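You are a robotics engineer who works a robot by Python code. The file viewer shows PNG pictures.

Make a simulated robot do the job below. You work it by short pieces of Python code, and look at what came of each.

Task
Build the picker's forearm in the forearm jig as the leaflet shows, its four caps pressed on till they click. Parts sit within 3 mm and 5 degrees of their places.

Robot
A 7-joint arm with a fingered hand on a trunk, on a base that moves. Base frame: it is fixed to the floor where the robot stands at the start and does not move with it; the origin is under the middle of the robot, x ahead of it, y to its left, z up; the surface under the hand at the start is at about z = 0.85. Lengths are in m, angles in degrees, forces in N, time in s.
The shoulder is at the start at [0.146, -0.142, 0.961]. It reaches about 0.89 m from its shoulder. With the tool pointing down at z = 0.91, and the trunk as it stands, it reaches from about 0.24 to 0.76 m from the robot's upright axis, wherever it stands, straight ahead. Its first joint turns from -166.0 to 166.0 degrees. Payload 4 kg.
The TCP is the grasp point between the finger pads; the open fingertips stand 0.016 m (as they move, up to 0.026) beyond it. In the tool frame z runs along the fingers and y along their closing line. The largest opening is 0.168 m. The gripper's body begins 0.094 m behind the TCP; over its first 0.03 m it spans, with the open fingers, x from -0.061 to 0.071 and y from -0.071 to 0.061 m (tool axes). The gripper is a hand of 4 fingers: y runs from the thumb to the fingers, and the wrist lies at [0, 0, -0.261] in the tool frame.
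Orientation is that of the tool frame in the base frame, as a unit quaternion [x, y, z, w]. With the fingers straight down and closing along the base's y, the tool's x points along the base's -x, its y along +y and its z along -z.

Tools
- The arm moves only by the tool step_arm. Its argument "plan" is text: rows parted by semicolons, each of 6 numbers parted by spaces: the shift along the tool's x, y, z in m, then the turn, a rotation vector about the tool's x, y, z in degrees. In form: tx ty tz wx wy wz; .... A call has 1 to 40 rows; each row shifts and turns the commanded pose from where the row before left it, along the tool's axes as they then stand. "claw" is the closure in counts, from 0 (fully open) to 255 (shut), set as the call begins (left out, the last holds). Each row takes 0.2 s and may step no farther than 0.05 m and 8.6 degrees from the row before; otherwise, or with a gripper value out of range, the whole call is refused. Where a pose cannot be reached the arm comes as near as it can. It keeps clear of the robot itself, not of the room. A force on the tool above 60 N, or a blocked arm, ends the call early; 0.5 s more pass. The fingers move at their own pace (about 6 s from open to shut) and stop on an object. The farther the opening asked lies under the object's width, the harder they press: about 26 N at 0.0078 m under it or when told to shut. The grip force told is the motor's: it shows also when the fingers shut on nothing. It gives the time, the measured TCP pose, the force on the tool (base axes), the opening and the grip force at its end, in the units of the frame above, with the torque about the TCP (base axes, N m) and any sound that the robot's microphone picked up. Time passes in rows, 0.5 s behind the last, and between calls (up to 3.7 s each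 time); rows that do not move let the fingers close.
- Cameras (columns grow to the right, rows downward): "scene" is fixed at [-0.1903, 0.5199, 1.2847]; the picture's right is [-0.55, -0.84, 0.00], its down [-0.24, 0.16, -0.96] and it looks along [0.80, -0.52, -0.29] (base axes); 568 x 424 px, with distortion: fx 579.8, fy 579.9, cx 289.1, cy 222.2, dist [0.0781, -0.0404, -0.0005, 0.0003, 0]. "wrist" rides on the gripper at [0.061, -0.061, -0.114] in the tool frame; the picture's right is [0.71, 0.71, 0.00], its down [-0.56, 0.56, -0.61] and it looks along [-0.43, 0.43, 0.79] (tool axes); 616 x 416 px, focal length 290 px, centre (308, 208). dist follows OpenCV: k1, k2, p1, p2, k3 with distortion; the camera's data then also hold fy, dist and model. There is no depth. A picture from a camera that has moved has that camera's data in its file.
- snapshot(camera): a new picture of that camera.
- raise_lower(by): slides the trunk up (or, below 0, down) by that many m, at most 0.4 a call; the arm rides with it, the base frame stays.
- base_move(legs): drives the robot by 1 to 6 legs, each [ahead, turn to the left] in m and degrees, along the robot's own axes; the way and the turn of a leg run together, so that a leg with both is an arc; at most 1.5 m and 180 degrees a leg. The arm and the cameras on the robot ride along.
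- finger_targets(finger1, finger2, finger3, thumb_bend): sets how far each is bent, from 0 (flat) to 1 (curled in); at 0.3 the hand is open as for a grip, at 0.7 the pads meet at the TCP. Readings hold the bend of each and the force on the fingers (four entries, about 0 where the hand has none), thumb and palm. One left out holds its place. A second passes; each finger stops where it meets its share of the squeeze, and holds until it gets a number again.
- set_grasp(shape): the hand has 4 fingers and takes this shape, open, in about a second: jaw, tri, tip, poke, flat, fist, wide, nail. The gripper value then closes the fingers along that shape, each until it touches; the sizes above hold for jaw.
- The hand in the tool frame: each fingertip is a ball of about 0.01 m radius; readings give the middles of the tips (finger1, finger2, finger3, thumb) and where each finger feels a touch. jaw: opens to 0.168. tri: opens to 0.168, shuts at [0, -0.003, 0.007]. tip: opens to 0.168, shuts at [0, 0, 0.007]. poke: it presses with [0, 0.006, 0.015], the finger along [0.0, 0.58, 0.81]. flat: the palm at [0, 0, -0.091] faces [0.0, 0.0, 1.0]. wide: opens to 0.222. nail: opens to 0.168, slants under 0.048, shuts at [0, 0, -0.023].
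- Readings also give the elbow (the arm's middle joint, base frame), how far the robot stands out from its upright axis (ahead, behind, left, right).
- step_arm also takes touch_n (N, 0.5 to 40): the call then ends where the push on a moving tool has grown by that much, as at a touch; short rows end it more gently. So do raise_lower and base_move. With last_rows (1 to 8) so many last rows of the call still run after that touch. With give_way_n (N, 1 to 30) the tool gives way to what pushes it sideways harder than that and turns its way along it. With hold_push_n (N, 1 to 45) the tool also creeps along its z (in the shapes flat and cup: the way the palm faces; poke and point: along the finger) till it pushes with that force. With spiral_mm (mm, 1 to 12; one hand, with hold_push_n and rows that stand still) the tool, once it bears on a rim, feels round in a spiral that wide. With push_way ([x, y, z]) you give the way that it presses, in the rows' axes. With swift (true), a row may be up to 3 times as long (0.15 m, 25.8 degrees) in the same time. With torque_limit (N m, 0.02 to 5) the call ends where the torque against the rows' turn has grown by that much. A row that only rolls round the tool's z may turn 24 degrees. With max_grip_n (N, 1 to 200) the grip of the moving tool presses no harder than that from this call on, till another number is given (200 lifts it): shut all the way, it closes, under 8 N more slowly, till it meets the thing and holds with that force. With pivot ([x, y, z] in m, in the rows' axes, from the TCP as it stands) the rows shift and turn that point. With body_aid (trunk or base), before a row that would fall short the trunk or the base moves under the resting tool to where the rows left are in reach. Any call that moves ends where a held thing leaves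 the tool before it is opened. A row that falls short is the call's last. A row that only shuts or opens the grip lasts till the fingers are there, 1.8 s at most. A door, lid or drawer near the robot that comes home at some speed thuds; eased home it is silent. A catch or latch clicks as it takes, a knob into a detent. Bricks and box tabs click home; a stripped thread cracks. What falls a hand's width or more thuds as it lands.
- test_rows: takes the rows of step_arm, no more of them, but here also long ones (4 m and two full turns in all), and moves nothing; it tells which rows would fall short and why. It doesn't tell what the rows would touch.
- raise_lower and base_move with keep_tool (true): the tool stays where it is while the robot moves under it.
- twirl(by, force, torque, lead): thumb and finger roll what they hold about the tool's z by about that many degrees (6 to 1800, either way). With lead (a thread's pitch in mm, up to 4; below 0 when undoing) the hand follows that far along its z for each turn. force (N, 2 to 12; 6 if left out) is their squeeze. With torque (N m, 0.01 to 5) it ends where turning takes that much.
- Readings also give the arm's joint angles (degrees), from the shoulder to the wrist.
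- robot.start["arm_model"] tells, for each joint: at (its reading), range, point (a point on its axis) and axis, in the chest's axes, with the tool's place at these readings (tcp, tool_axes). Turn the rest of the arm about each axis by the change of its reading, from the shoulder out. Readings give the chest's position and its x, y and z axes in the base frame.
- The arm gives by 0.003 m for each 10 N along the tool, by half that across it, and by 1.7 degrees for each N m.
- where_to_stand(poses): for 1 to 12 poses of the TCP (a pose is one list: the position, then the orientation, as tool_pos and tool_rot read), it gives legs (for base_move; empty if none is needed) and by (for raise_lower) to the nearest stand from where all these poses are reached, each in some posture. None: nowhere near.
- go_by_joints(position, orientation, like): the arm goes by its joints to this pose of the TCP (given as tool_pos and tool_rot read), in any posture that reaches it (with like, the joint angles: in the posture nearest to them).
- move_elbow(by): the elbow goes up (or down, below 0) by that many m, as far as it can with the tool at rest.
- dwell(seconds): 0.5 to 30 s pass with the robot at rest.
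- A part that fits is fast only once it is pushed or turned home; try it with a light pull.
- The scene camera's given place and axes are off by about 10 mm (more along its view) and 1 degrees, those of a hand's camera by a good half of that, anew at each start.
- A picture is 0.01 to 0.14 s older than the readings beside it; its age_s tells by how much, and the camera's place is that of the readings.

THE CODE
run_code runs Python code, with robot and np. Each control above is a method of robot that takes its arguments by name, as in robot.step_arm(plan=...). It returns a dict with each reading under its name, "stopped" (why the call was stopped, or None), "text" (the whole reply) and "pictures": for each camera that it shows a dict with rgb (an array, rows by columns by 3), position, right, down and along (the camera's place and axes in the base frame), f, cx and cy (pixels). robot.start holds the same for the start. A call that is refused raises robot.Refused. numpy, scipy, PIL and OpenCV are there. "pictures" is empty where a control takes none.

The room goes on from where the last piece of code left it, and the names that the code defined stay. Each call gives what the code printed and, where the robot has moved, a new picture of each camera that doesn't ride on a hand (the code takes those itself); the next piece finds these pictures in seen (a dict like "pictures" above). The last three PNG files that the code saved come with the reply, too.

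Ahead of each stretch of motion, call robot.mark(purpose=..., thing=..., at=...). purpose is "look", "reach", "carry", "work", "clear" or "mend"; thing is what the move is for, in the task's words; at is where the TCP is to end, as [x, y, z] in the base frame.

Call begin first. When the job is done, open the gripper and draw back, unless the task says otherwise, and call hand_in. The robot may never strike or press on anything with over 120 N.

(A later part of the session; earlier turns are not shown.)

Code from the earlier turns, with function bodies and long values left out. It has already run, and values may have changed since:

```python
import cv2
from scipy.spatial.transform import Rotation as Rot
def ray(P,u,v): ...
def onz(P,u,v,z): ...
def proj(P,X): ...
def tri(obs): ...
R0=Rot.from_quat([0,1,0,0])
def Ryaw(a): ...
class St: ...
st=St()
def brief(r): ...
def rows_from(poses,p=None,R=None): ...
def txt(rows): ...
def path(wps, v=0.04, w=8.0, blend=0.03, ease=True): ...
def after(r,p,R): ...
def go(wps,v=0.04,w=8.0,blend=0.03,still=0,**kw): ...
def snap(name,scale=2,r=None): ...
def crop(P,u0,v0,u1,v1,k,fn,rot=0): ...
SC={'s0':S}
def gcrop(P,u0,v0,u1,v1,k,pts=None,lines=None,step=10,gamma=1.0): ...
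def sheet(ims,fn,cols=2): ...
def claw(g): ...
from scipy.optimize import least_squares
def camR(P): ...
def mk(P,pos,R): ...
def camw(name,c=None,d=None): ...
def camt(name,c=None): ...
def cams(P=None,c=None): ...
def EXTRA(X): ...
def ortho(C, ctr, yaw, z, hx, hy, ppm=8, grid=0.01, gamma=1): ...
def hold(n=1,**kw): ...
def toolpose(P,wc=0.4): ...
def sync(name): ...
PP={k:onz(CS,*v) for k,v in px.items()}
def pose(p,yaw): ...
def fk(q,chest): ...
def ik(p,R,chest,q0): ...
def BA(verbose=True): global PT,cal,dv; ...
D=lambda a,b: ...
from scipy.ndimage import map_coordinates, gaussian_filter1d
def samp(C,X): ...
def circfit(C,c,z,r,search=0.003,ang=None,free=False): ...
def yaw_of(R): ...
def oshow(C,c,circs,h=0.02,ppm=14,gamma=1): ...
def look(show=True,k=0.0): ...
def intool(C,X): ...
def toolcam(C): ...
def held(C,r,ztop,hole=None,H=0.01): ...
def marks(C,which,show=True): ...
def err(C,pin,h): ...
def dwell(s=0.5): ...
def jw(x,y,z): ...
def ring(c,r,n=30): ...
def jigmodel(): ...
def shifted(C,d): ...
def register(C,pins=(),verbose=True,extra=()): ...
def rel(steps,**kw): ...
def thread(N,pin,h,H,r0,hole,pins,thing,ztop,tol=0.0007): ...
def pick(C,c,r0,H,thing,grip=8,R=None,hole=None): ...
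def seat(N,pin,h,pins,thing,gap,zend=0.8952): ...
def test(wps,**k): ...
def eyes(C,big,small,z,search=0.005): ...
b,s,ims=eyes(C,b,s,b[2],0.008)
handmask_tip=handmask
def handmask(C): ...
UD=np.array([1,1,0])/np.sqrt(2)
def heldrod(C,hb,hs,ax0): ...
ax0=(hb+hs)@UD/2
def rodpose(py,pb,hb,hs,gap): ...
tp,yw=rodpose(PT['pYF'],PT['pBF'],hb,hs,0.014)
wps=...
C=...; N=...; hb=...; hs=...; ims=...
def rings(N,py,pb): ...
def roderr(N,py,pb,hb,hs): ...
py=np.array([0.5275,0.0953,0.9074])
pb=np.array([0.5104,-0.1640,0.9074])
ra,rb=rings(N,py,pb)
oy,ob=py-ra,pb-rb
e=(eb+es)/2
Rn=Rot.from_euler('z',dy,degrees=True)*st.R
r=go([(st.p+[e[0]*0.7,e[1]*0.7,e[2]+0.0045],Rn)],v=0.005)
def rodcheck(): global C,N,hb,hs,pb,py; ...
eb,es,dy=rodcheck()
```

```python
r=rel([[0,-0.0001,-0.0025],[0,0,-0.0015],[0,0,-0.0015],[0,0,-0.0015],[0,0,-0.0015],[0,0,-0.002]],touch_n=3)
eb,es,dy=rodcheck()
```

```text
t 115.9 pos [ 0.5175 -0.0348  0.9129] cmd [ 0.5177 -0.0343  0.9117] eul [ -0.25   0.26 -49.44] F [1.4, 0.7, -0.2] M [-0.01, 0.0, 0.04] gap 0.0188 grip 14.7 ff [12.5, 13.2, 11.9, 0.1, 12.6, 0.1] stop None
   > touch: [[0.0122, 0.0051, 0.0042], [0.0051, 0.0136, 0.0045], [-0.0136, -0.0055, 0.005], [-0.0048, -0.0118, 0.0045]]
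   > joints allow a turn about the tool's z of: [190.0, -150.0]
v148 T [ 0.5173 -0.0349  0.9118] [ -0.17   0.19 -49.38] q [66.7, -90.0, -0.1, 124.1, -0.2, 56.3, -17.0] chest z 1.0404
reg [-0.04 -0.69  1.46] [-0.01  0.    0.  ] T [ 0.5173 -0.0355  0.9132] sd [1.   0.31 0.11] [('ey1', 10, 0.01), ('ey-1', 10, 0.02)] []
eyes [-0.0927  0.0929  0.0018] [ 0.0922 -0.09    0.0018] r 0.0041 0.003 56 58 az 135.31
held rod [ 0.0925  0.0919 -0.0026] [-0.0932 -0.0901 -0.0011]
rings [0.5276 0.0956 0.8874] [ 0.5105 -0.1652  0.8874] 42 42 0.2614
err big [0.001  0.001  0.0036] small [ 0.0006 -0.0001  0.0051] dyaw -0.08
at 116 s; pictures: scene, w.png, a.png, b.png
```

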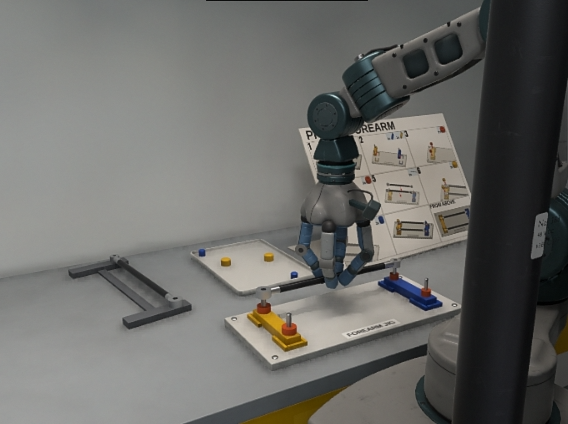

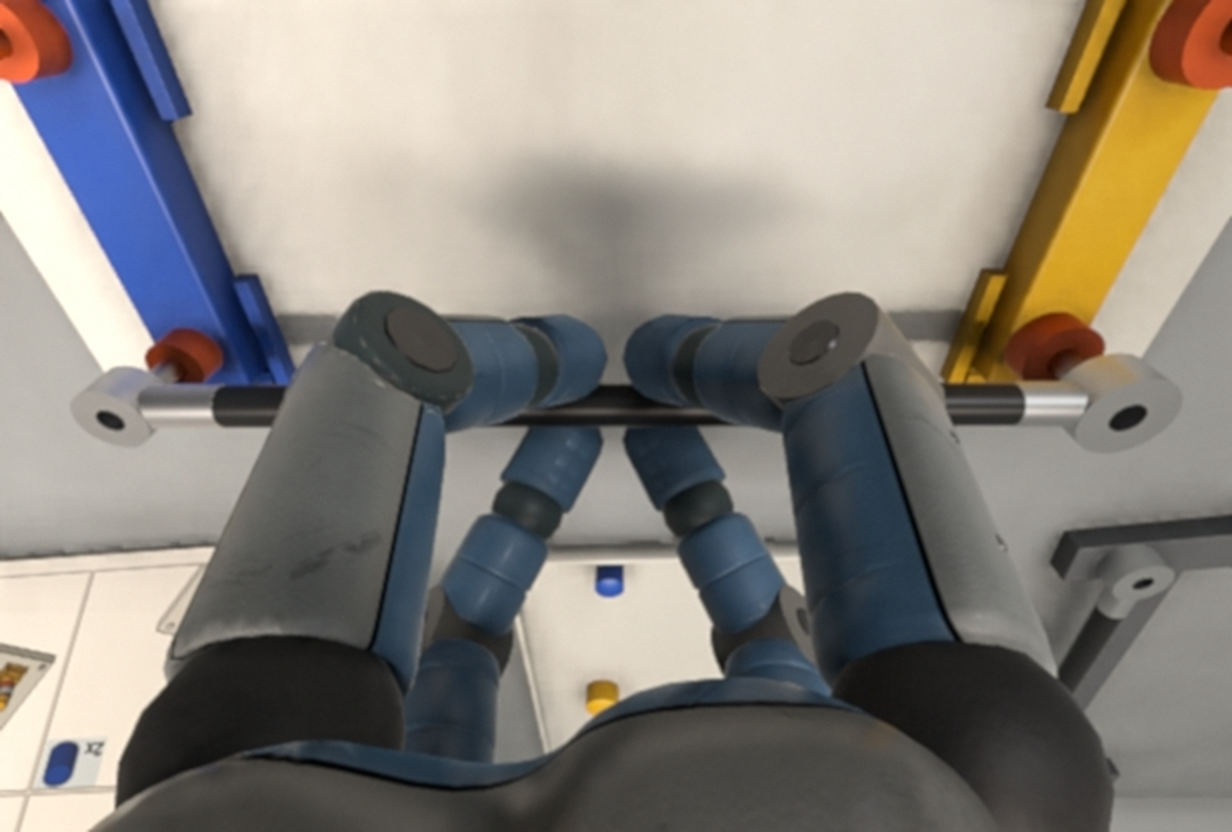

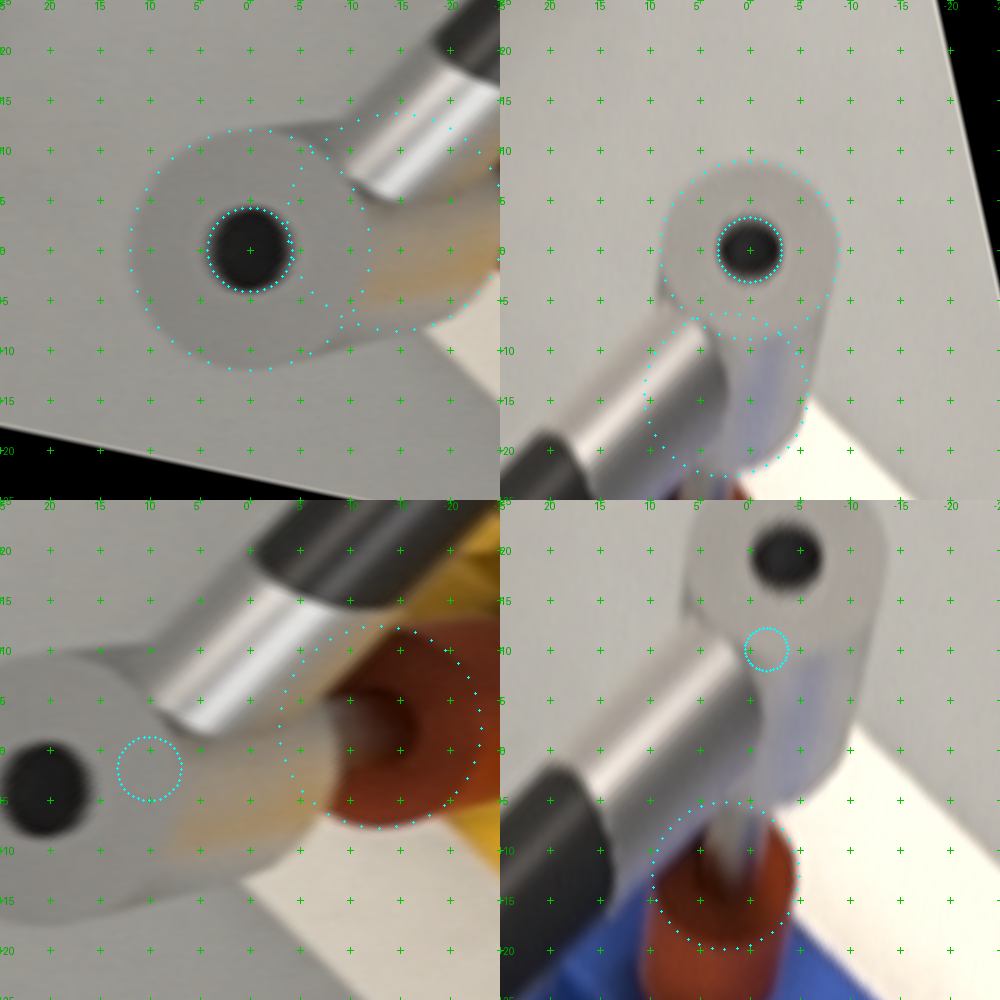

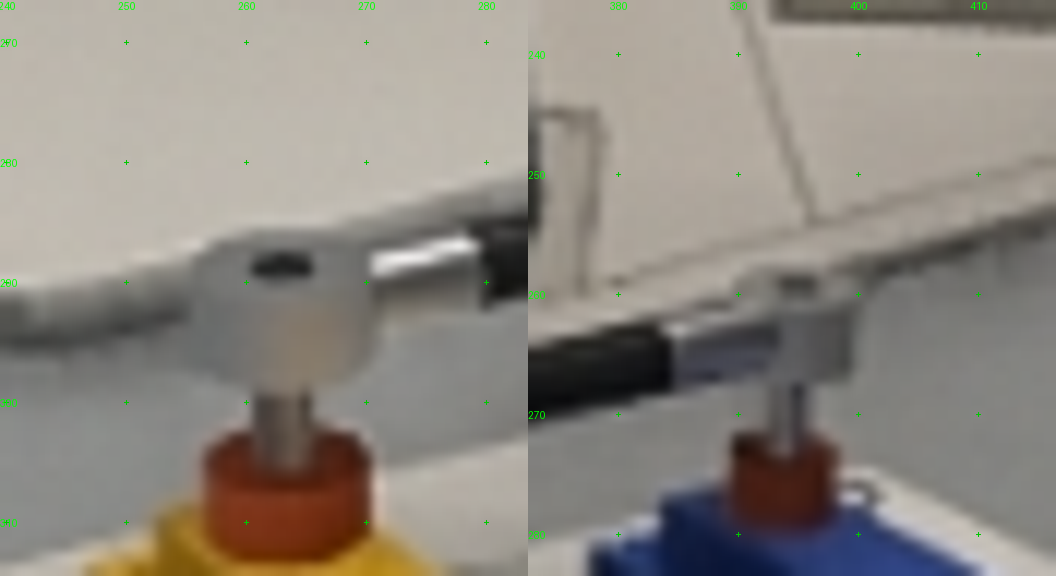

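```python
r=rel([[0.0003,0.0001,-0.004],[0,0,-0.005],[0,0,-0.004],[0,0,-0.0025]],touch_n=5)
C=look();N=register(C,[]);hb,hs,ims=heldrod(C,hb,hs,ax0)
def side(ps,fn='b.png'):
    Sn=robot.snapshot(camera='scene')['pictures']['scene']
    sheet([gcrop(Sn,*np.round(proj(cams(),q)[0]-[22,22]),*np.round(proj(cams(),q)[0]+[22,26]),12,gamma=0.8) for q in ps],fn);return Sn
side([PT['pYF'],PT['pBF']]);
```

```text
t 117.4 pos [ 0.5192 -0.0335  0.8981] cmd [ 0.5192 -0.0335  0.8981] eul [ -0.1    0.21 -49.18] F [0.2, 0.2, 1.0] M [-0.01, 0.0, 0.03] gap 0.0192 grip 14.3 ff [13.1, 13.0, 11.8, 0.1, 12.2, 0.1] stop stopped in row 4: the force on the tool changed by as much as was asked; the commanded pose now lies on the row's line, as far along as the tool got
   > touch: [[0.0117, 0.0051, 0.0051], [0.0049, 0.0122, 0.0045], [-0.0131, -0.0045, 0.0047], [-0.0048, -0.0116, 0.0059]]
   > joints allow a turn about the tool's z of: [190.0, -150.0]
   > stopped in row 4: the force on the tool changed by as much as was asked; the commanded pose now lies on the row's line, as far along as the tool got
v149 T [ 0.5192 -0.0342  0.8979] [ -0.12   0.13 -49.24] q [66.6, -89.8, 1.5, 125.5, -0.2, 53.2, -17.0] chest z 1.0404
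reg [-0.04 -0.75  0.75] [-0.01  0.    0.  ] T [ 0.5192 -0.035   0.8987] sd [1.   0.31 0.1 ] [('ey1', 5, -0.0), ('ey-1', 5, 0.02)] []
eyes [-0.0929  0.0918  0.0021] [ 0.093  -0.09    0.0021] r 0.0044 0.0034 38 45 az 135.63
held rod [ 0.0928  0.0916 -0.0024] [-0.0933 -0.09   -0.0019]
at 117 s; pictures: scene, w.png, b.png
```

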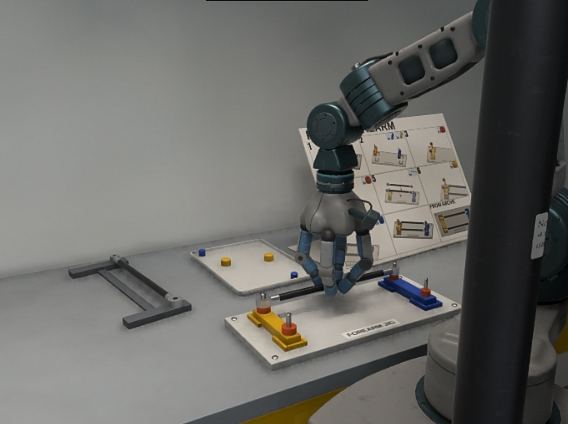

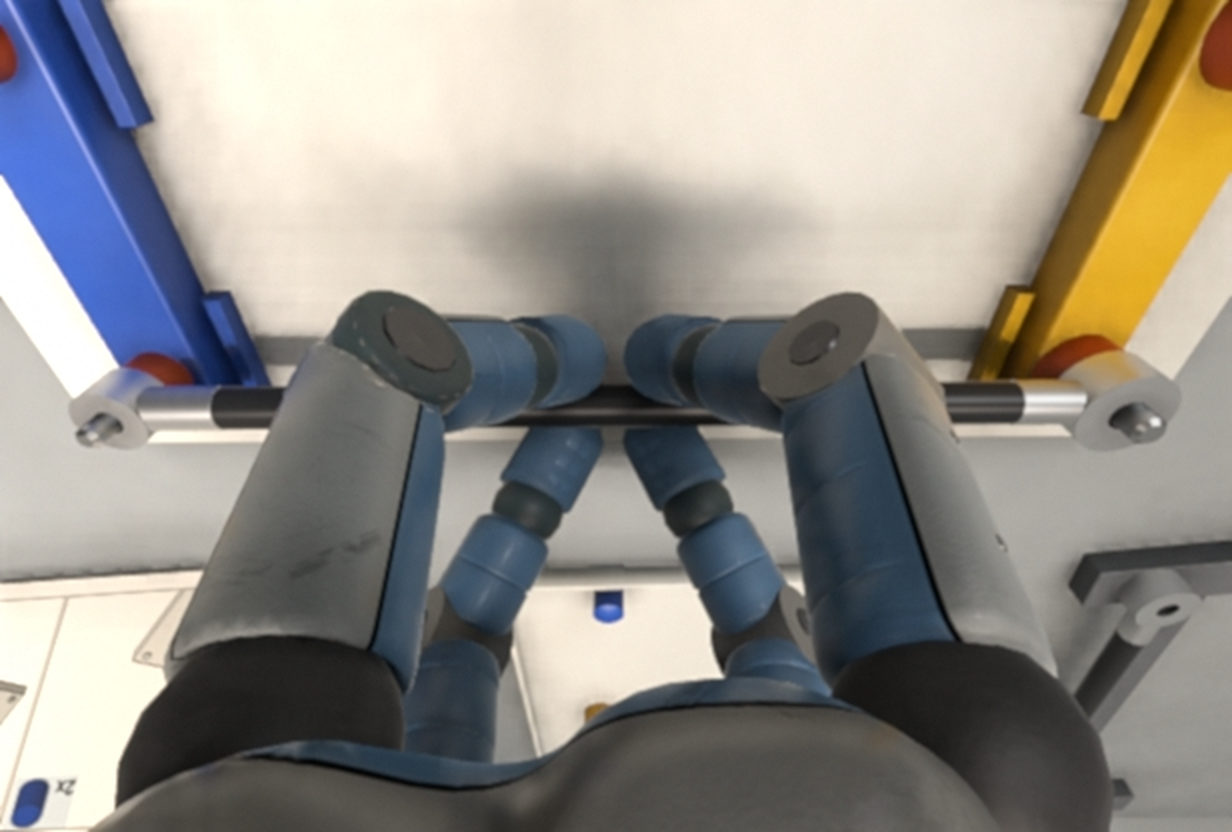

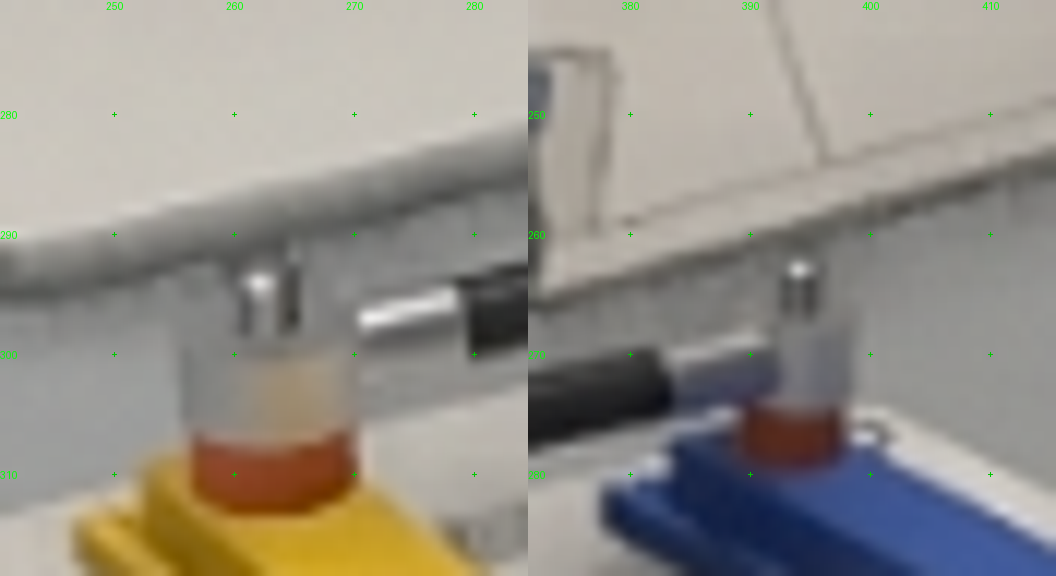

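```python
st.p=np.array([0.5186,-0.0344,0.8981])
robot.mark(purpose='clear',thing='rod',at=[0.5186,-0.0344,0.94])
r=hold(1,claw=claw(0.044));CR1=look(0)
RB=(PP['Bn']+PP['Bf'])/2+[0.004,-0.001,0];d=PP['Bf']-PP['Bn'];azB=np.degrees(np.arctan2(d[1],d[0]));print(RB,azB)
wps=[([st.p[0],st.p[1],0.945],st.R),([RB[0]-0.02,RB[1]-0.02,0.94],Ryaw(azB+45)),([RB[0],RB[1],0.908],Ryaw(azB+45))]
if test(wps,v=0.03):
    robot.mark(purpose='reach',thing='rod',at=[RB[0],RB[1],0.908])
    r=go(wps,v=0.03)
    C=look(k=0.5)
    ortho(C,RB,azB+90,0.874,0.045,0.16,5).save('a.png')
    u=d/np.linalg.norm(d);b,s,ims=eyes(C,RB-0.13*u,RB+0.13*u,0.874,0.007);sheet(ims,'b.png')
```

```text
t 118.6 pos [ 0.5192 -0.0335  0.8979] cmd [ 0.5186 -0.0344  0.8981] eul [ -0.25   0.26 -49.29] F [-0.3, 0.0, -0.5] M [0.02, -0.01, -0.01] gap 0.0469 grip 0.0 ff [0.0, 0.1, 0.0, 0.0, 0.0, 0.0] stop None
   > mean force: [-0.31, 0.31, 0.74]
   > joints allow a turn about the tool's z of: [190.0, -150.0]
v150 T [ 0.5193 -0.0343  0.8977] [ -0.17   0.18 -49.31] q [66.6, -89.7, 1.6, 125.5, -0.3, 53.2, -17.0] chest z 1.0404
[0.7864 0.198  0.875 ] 4.425015406754862
16 every row is in reach
fingertips at the last pose, as now bent (base frame): [[0.765, 0.174, 0.902], [0.762, 0.219, 0.902], [0.807, 0.223, 0.902], [0.81, 0.178, 0.902]]
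t 122.2 pos [0.786  0.1992 0.9072] cmd [0.7864 0.198  0.908 ] eul [-0.26  0.25 49.29] F [-0.5, -0.8, -0.3] M [0.0, 0.02, -0.02] gap 0.0456 grip 0.2 ff [0.0, 0.0, 0.0, 0.0, 0.1, 0.0] stop None
   > joints allow a turn about the tool's z of: [290.0, -60.0]
v151 T [0.7858 0.1987 0.9065] [-0.27  0.23 49.38] q [17.5, -46.8, 48.9, 51.8, 1.8, 79.4, -111.6] chest z 1.041
eyes [0.6551 0.1889 0.8731] [0.9144 0.2081 0.8731] r 0.0039 0.0029 47 58 az -175.76
at 122 s; pictures: scene, w.png, a.png, b.png
```

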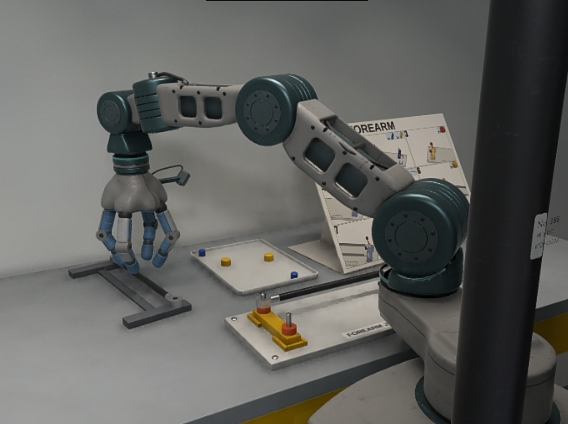

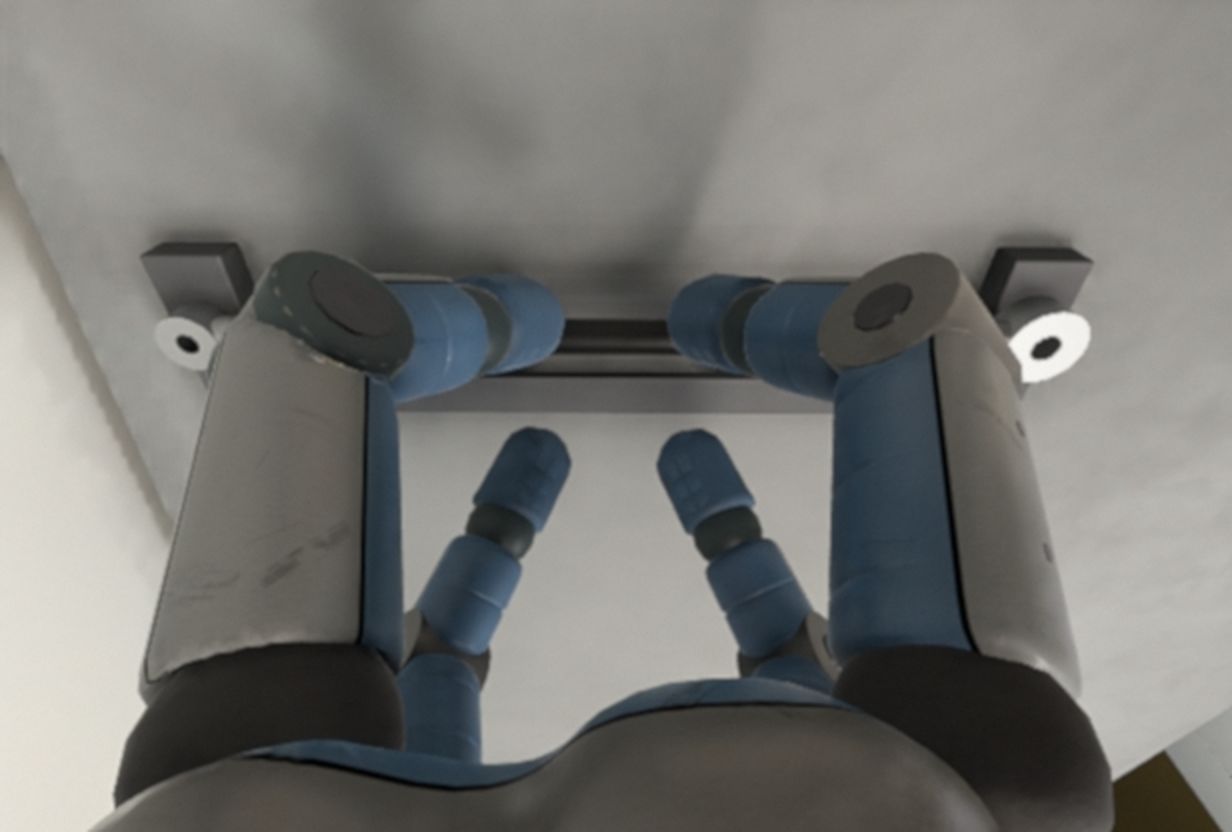

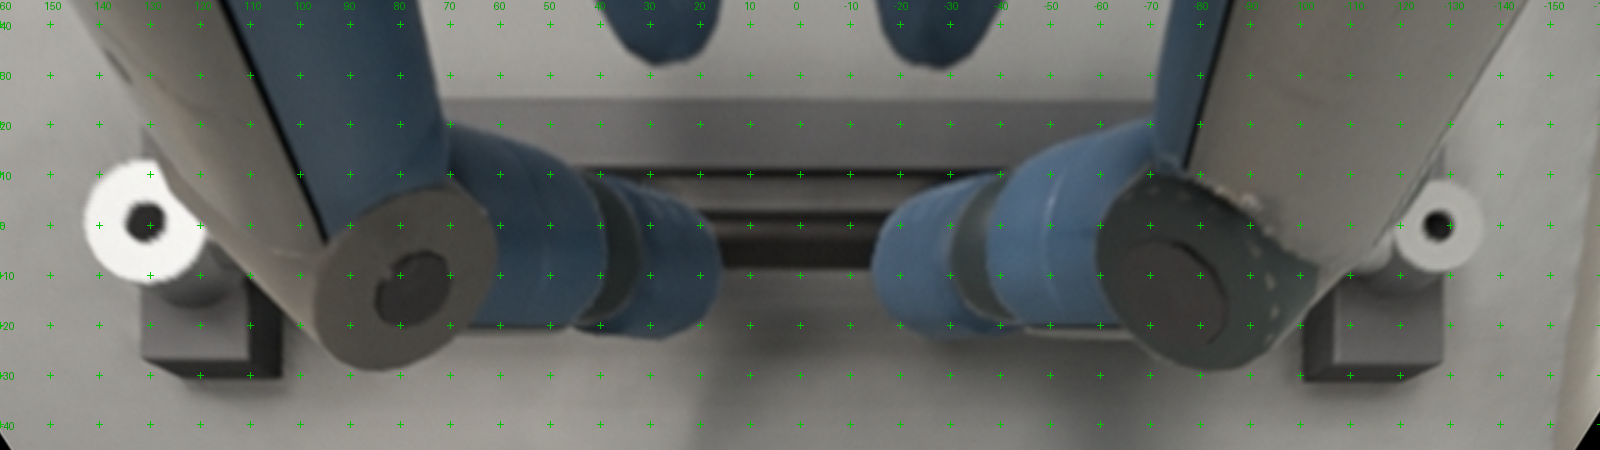

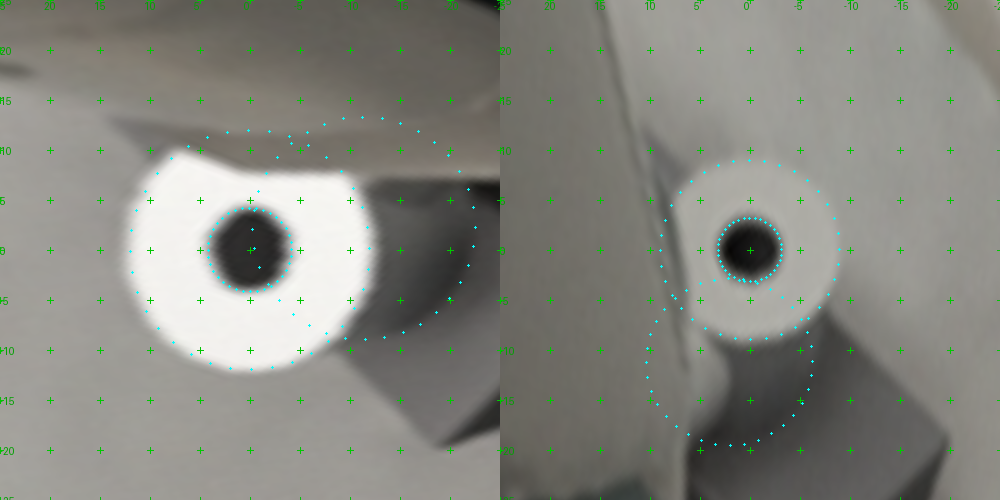

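```python
m=(b+s)/2;d=m-C['T'][0];print(d)
st.p=C['T'][0].copy();st.R=C['T'][1];g=st.p+d*[0.7,0.7,1];Rg=Ryaw(49.25)
robot.mark(purpose='reach',thing='rod',at=g.tolist())
r=go([(g+[0,0,0.02],Rg),(g,Rg)],v=0.008,blend=0.005,touch_n=3)
C=look(0);b,s,ims=eyes(C,b,s,b[2],0.003);hb,hs=intool(C,b),intool(C,s);print(hb,hs,(hb+hs)/2);ax0=(hb+hs)@UD/2
if np.abs((hb+hs)/2).max()<0.0018:
    r=hold(1,claw=claw(0.012),max_grip_n=14)
    C=look();hb,hs,ims2=heldrod(C,hb,hs,ax0);sheet(ims+ims2,'a.png')
    tp,yw=rodpose(PT['pYN'],PT['pBN'],hb,hs,0.014);print(tp,yw)
    st.p=C['T'][0].copy()
    wps=[([st.p[0],st.p[1],0.925],st.R),([tp[0]+0.07,tp[1]+0.04,0.96],Ryaw(yw)),([tp[0],tp[1],0.955],Ryaw(yw)),(tp,Ryaw(yw))]
    okr=test(wps+[(tp-[0,0,0.035],Ryaw(yw))],v=0.025,w=6)
```

```text
[-0.0011 -0.0002 -0.0333]
t 124.1 pos [0.7855 0.199  0.8751] cmd [0.7851 0.1986 0.8731] eul [ 0.17 -0.46 49.44] F [-0.7, -0.3, 0.3] M [0.01, -0.03, 0.0] gap 0.0456 grip 0.0 ff [0.0, 0.0, 0.1, 0.0, 0.0, 0.0] stop None
   > joints allow a turn about the tool's z of: [290.0, -60.0]
v152 T [0.785  0.1988 0.8753] [ 0.15 -0.41 49.42] q [19.6, -48.8, 50.7, 55.0, -1.0, 74.0, -109.0] chest z 1.041
eyes [0.6558 0.1889 0.8738] [0.9151 0.2087 0.8738] r 0.004 0.003 50 53 az -175.64
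[0.0916 0.0917 0.0011] [-0.0921 -0.0924  0.0019] [-0.0003 -0.0003  0.0015]
t 125.3 pos [0.7856 0.199  0.875 ] cmd [0.7851 0.1986 0.8731] eul [ 0.17 -0.46 49.44] F [0.5, -0.8, 0.4] M [-0.02, 0.02, 0.03] gap 0.0189 grip 14.1 ff [10.8, 10.8, 13.4, 0.1, 13.3, 0.0] stop None
   > mean force: [0.22, -0.12, 0.27]
   > touch: [[0.0137, 0.0048, 0.0062], [0.0048, 0.013, 0.0067], [-0.0136, -0.0048, 0.0065], [-0.0047, -0.0134, 0.006]]
   > joints allow a turn about the tool's z of: [290.0, -60.0]
v153 T [0.7851 0.1988 0.8752] [ 0.16 -0.41 49.42] q [19.6, -48.8, 50.7, 55.0, -1.1, 74.0, -109.0] chest z 1.041
eyes [-0.0923  0.0942 -0.0001] [ 0.0902 -0.091  -0.0001] r 0.004 0.0029 40 56 az 134.58
held rod [ 0.0918  0.0915 -0.0019] [-0.0929 -0.0915  0.0022]
[ 0.439  -0.0285  0.9346] -48.98635600563787
24 every row is in reach
fingertips at the last pose, as now bent (base frame): [[0.428, -0.016, 0.891], [0.453, -0.018, 0.891], [0.451, -0.043, 0.891], [0.426, -0.042, 0.891]]
at 125 s; pictures: scene, w.png, a.png
```

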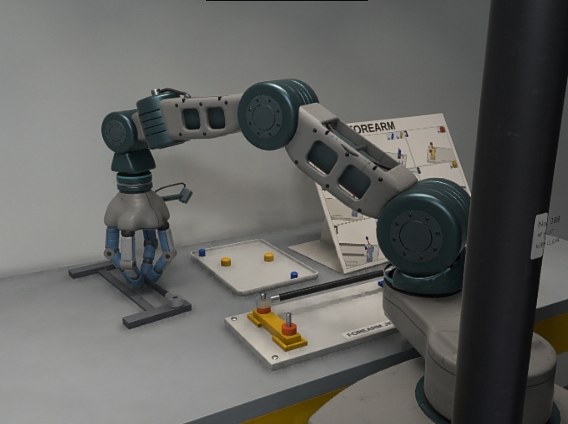

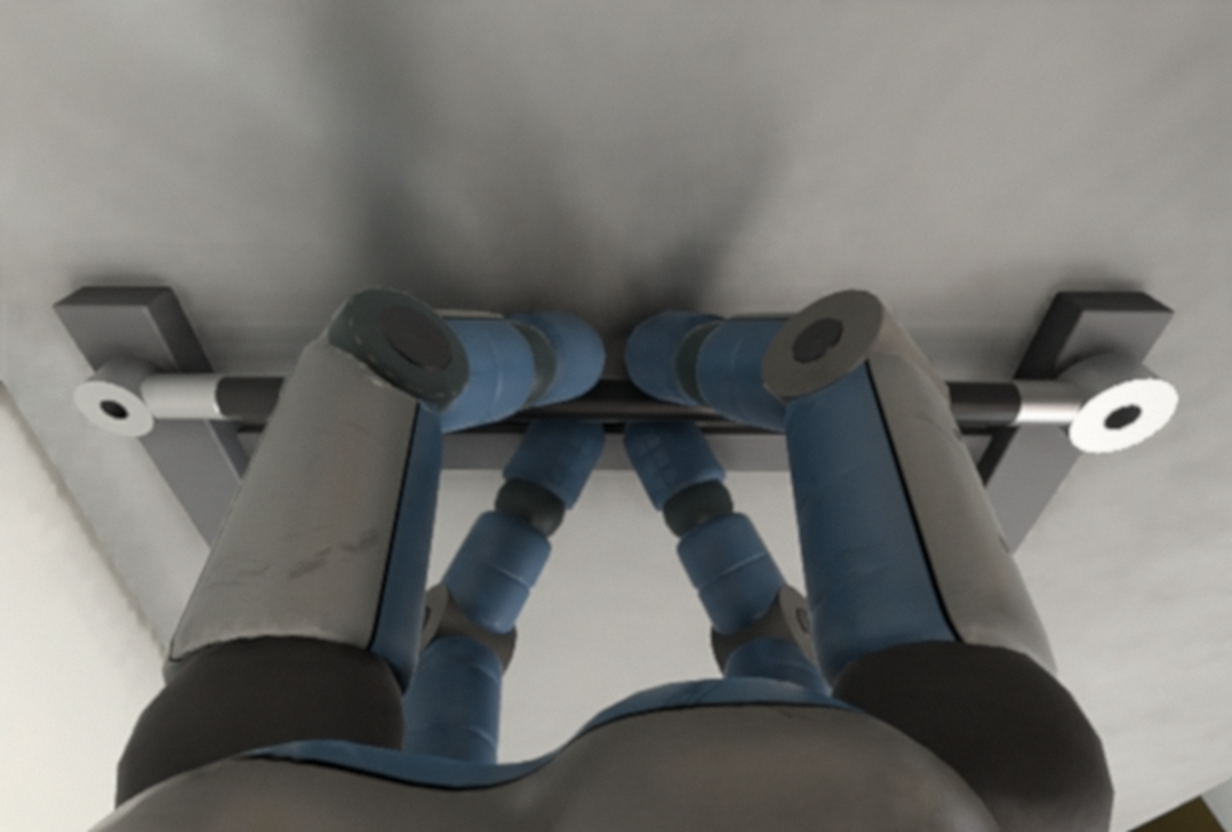

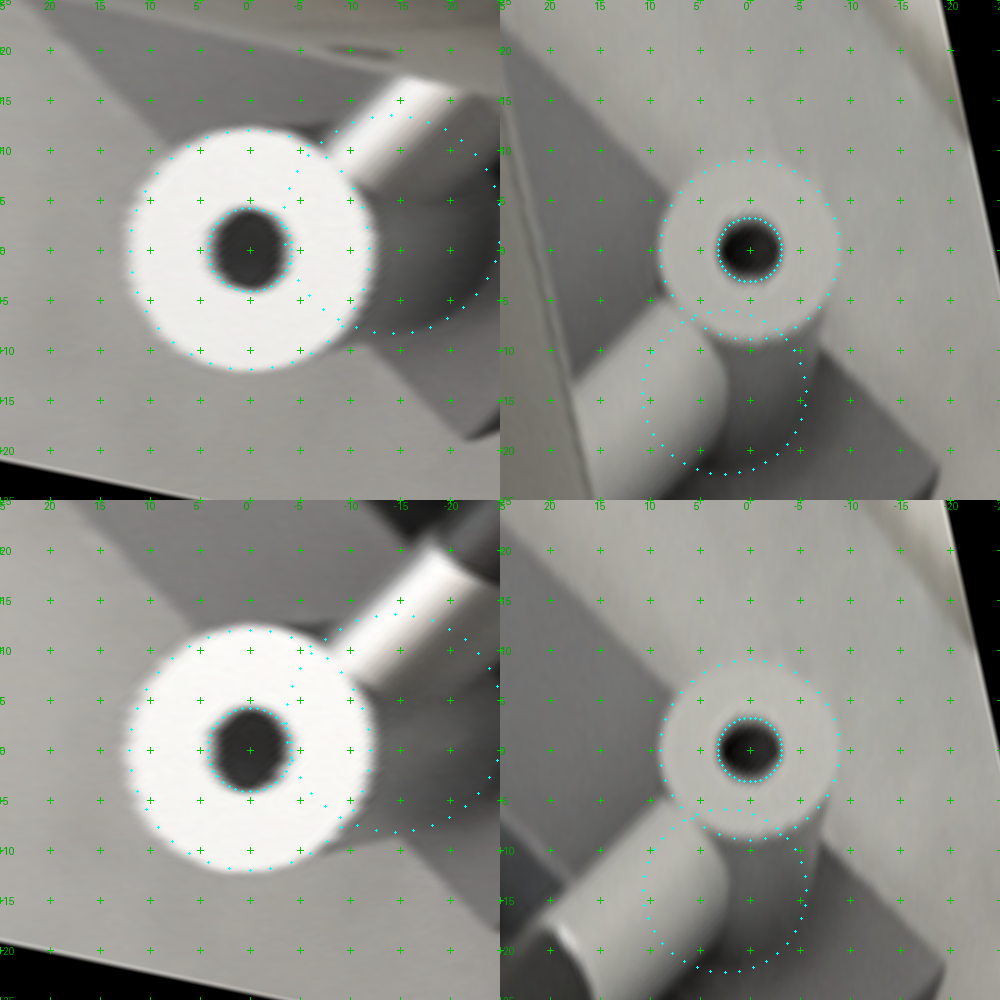

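```python
def darkc(P,uv,rx=4,ry=2.2):
    a=P['rgb'].astype(float).mean(2);u,v=uv
    for i in range(5):
        U,V=np.meshgrid(np.arange(-rx,rx+.01,.25),np.arange(-ry,ry+.01,.2));I=map_coordinates(a,[V+v,U+u],order=1);m=(U/rx)**2+(V/ry)**2<=1
        w=np.clip(np.percentile(I[m],70)-I,0,None)**1.5*m;u+=(w*U).sum()/w.sum();v+=(w*V).sum()/w.sum()
    return np.array([u,v])
Sn=robot.snapshot(camera='scene')['pictures']['scene'];u0=darkc(SC['s11'],(174.8,297.8));u1=darkc(Sn,(174.8,297.3));print(u0,u1)
C0=camw('v152');X0=tri([(C0,*proj(C0,b)[0]),(cams(),*u0)])[0]
B1=C['T'][0]+C['T'][1].apply(hb);X1=tri([(C,*proj(C,B1)[0]),(cams(),*u1)])[0];dd=intool(C,X1)-intool(C0,X0);print(X0,X1,dd,dd@UD)
ax0=ax0+dd@UD
hb,hs,_=heldrod(C,hb,hs,ax0)
tp,yw=rodpose(PT['pYN'],PT['pBN'],hb,hs,0.014);print(tp,yw)
st.R=st.R*Rot.from_rotvec(0.5*(st.R.inv()*C['T'][1]).as_rotvec())
wps=[([st.p[0],st.p[1],0.925],st.R),([tp[0]+0.07,tp[1]+0.04,0.96],Ryaw(yw)),([tp[0],tp[1],0.955],Ryaw(yw)),(tp,Ryaw(yw))]
robot.mark(purpose='carry',thing='rod',at=tp.tolist())
r=go(wps,v=0.025,w=6,still=1)
C=look();N=register(C,[]);hb,hs,ims=heldrod(C,hb,hs,ax0)
mm=marks(N,['pYN','pBN'],0)
for n,rp,rs_ in (('pYN',.003,.011),('pBN',.002,.008)): ims.append(oshow(N,PT[n]-[0,0,0.008],[(PT[n],rp),(PT[n]-[0,0,0.02],rs_)],h=0.025,ppm=10))
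sheet(ims,'a.png');ra,rb=rings(N,PT['pYN'],PT['pBN']);Sn=side([PT['pYN']+[0,0,0.01],PT['pBN']+[0,0,0.01]])
```

```text
[174.7679 297.8568] [174.6168 297.0092]
[0.6564 0.1883 0.8744] [0.6555 0.1887 0.8763] [ 0.0003  0.001  -0.0021] 0.0009244053168271713
eyes [-0.0923  0.0942 -0.0001] [ 0.0902 -0.091  -0.0001] r 0.004 0.0029 39 56 az 134.58
held rod [ 0.092   0.0926 -0.0011] [-0.0918 -0.0913  0.0014]
[ 0.439  -0.0294  0.9346] -48.703744618305194
t 130.6 pos [ 0.4391 -0.0308  0.9329] cmd [ 0.439  -0.0294  0.9346] eul [  0.1    0.05 -48.52] F [0.1, 0.5, -0.5] M [0.05, 0.02, 0.0] gap 0.019 grip 13.8 ff [11.4, 11.4, 13.7, 0.0, 13.5, 0.1] stop None
   > touch: [[0.013, 0.0055, 0.0061], [0.0051, 0.0131, 0.0058], [-0.0127, -0.0054, 0.0058], [-0.0046, -0.0125, 0.0053]]
   > joints allow a turn about the tool's z of: [180.0, -160.0]
v154 T [ 0.439  -0.0311  0.9334] [  0.11  -0.01 -48.47] q [65.0, -97.5, -18.5, 137.4, -0.1, 61.0, -8.7] chest z 1.0414
reg [ 0.64 -0.47  0.48] [ 0.01  0.04 -0.02] T [ 0.4397 -0.0315  0.9339] sd [0.12 0.26 0.09] [('ex1', 10, -0.49), ('ey1', 19, 0.57), ('ex-1', 71, -0.3), ('ey-1', 20, 0.45), ('s-11', 28, -0.19), ('s-1-1', 30, 0.12)] []
eyes [-0.0922  0.0949 -0.    ] [ 0.0897 -0.0908 -0.    ] r 0.0042 0.0031 47 54 az 134.4
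held rod [ 0.0918  0.0927 -0.0016] [-0.0919 -0.0912  0.0018]
pYN [0.4474 0.0999 0.9074] 0.0038 45
pBN [ 0.4309 -0.1584  0.907 ] 0.0027 41
rings [0.4476 0.1005 0.8874] [ 0.4307 -0.1592  0.8874] 43 40 0.2603
at 131 s; pictures: scene, w.png, a.png, b.png
```

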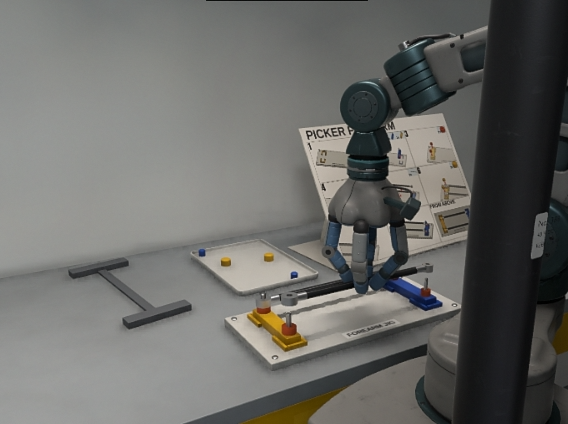

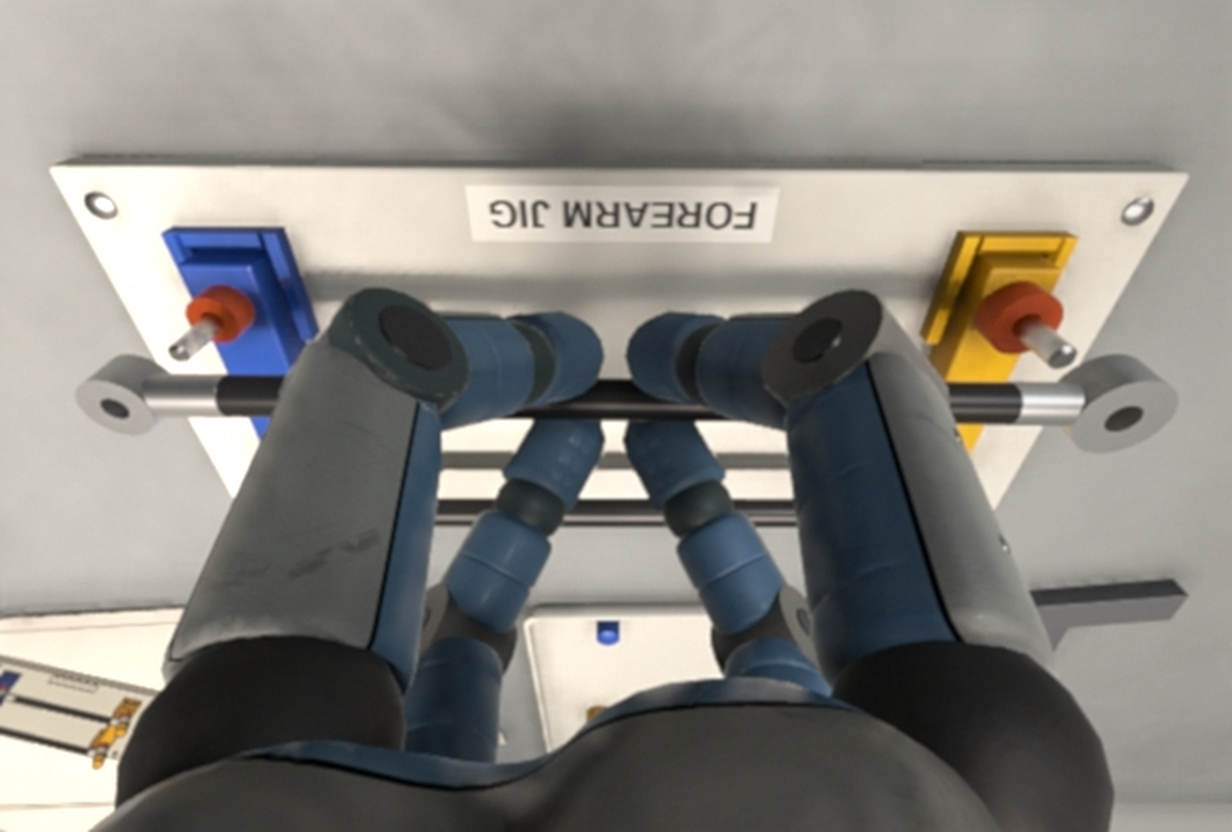

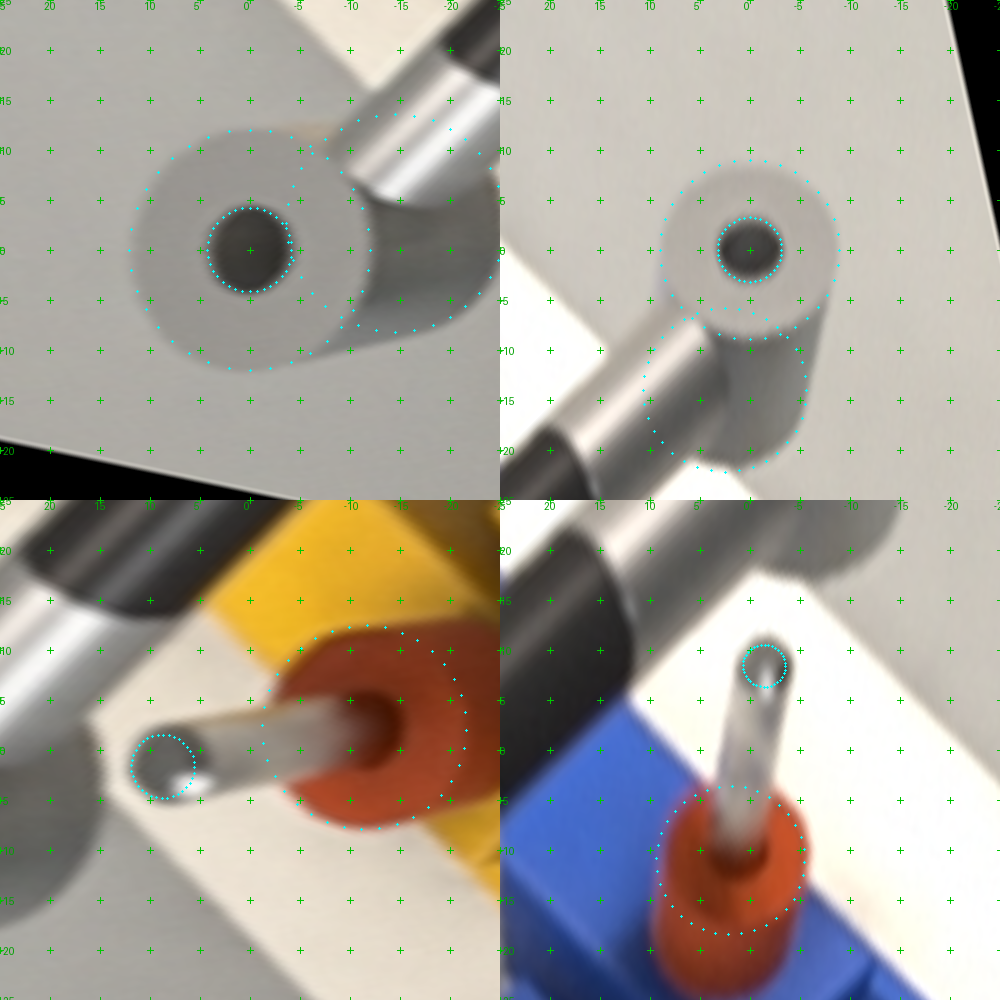

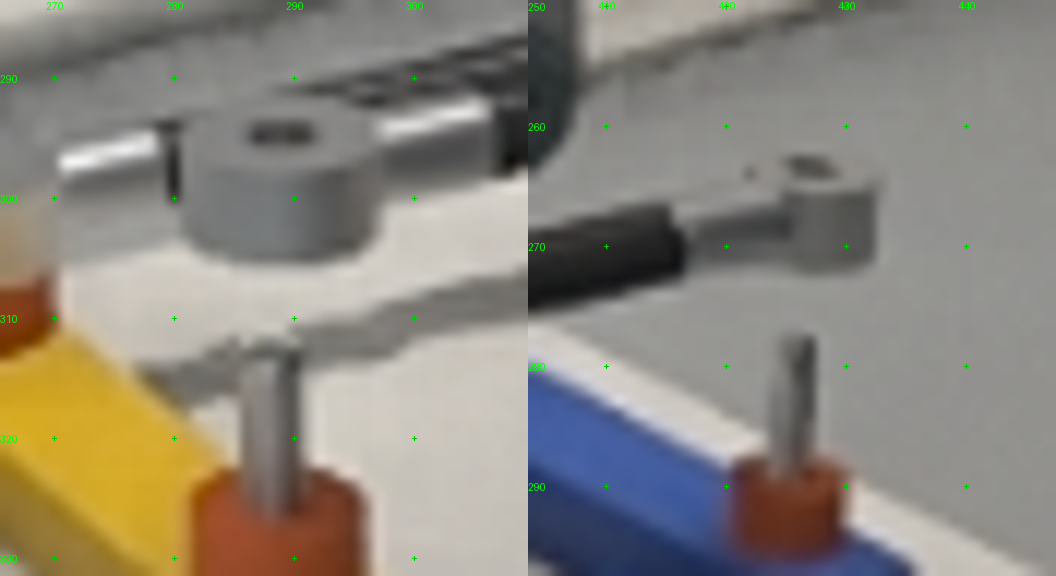

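```python
py=np.array([0.4475,0.1003,0.9074]);pb=np.array([0.4308,-0.1588,0.9074]);oy,ob=py-ra,pb-rb
p,R=N['T'];print(proj(cams(),[p+R.apply(hb),p+R.apply(hs),py,pb]),darkc(Sn,(289,294.7)),darkc(Sn,(427.2,263.3),2.8,1.5))
eb,es,dy=roderr(N,py,pb,hb,hs);e=(eb+es)/2
st.p=N['T'][0].copy();st.R=N['T'][1]
robot.mark(purpose='carry',thing='rod',at=[tp[0],tp[1],0.899])
Rn=Rot.from_euler('z',dy*0.8,degrees=True)*st.R
r=go([(st.p+[e[0]*0.7,e[1]*0.7,max(eb[2],es[2])+0.004],Rn)],v=0.005)
eb,es,dy=rodcheck()
```

```text
[[288.752  294.2613]
 [427.1909 263.1536]
 [288.1859 312.8652]
 [426.0126 277.6893]] [289.0215 294.7015] [427.0073 263.4996]
err big [-0.0007  0.0016 -0.0163] small [-0.0014  0.002  -0.0126] dyaw -0.16
t 131.5 pos [ 0.4398 -0.029   0.9266] cmd [ 0.4389 -0.0303  0.9253] eul [  0.1    0.05 -48.52] F [0.5, -0.3, -0.5] M [-0.01, 0.0, 0.0] gap 0.0186 grip 14.2 ff [11.5, 11.5, 13.8, 0.0, 13.7, 0.0] stop None
   > touch: [[0.0128, 0.0046, 0.0064], [0.0049, 0.0136, 0.0059], [-0.0125, -0.0053, 0.0059], [-0.0051, -0.0118, 0.0055]]
   > joints allow a turn about the tool's z of: [180.0, -160.0]
v155 T [ 0.4385 -0.0295  0.9255] [  0.1   -0.03 -48.51] q [64.7, -97.6, -17.7, 138.6, 0.0, 59.0, -8.3] chest z 1.0414
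reg [ 0.51 -0.27  0.11] [-0.01 -0.07  0.02] T [ 0.439  -0.0298  0.9256] sd [0.12 0.25 0.09] [('ey1', 20, 0.52), ('ex-1', 71, -0.31), ('ey-1', 22, 0.39), ('s-11', 29, 0.05), ('s-1-1', 30, 0.11)] []
eyes [-0.0924  0.0956 -0.    ] [ 0.0889 -0.0907 -0.    ] r 0.0043 0.003 52 52 az 134.22
held rod [ 0.0919  0.0927 -0.0021] [-0.0919 -0.0912  0.0023]
rings [0.4476 0.1006 0.8874] [ 0.4308 -0.1594  0.8874] 48 43 0.2606
err big [-0.      0.     -0.0085] small [-0.0007  0.0001 -0.0038] dyaw -0.15
at 131 s; pictures: scene, w.png, a.png, b.png
```

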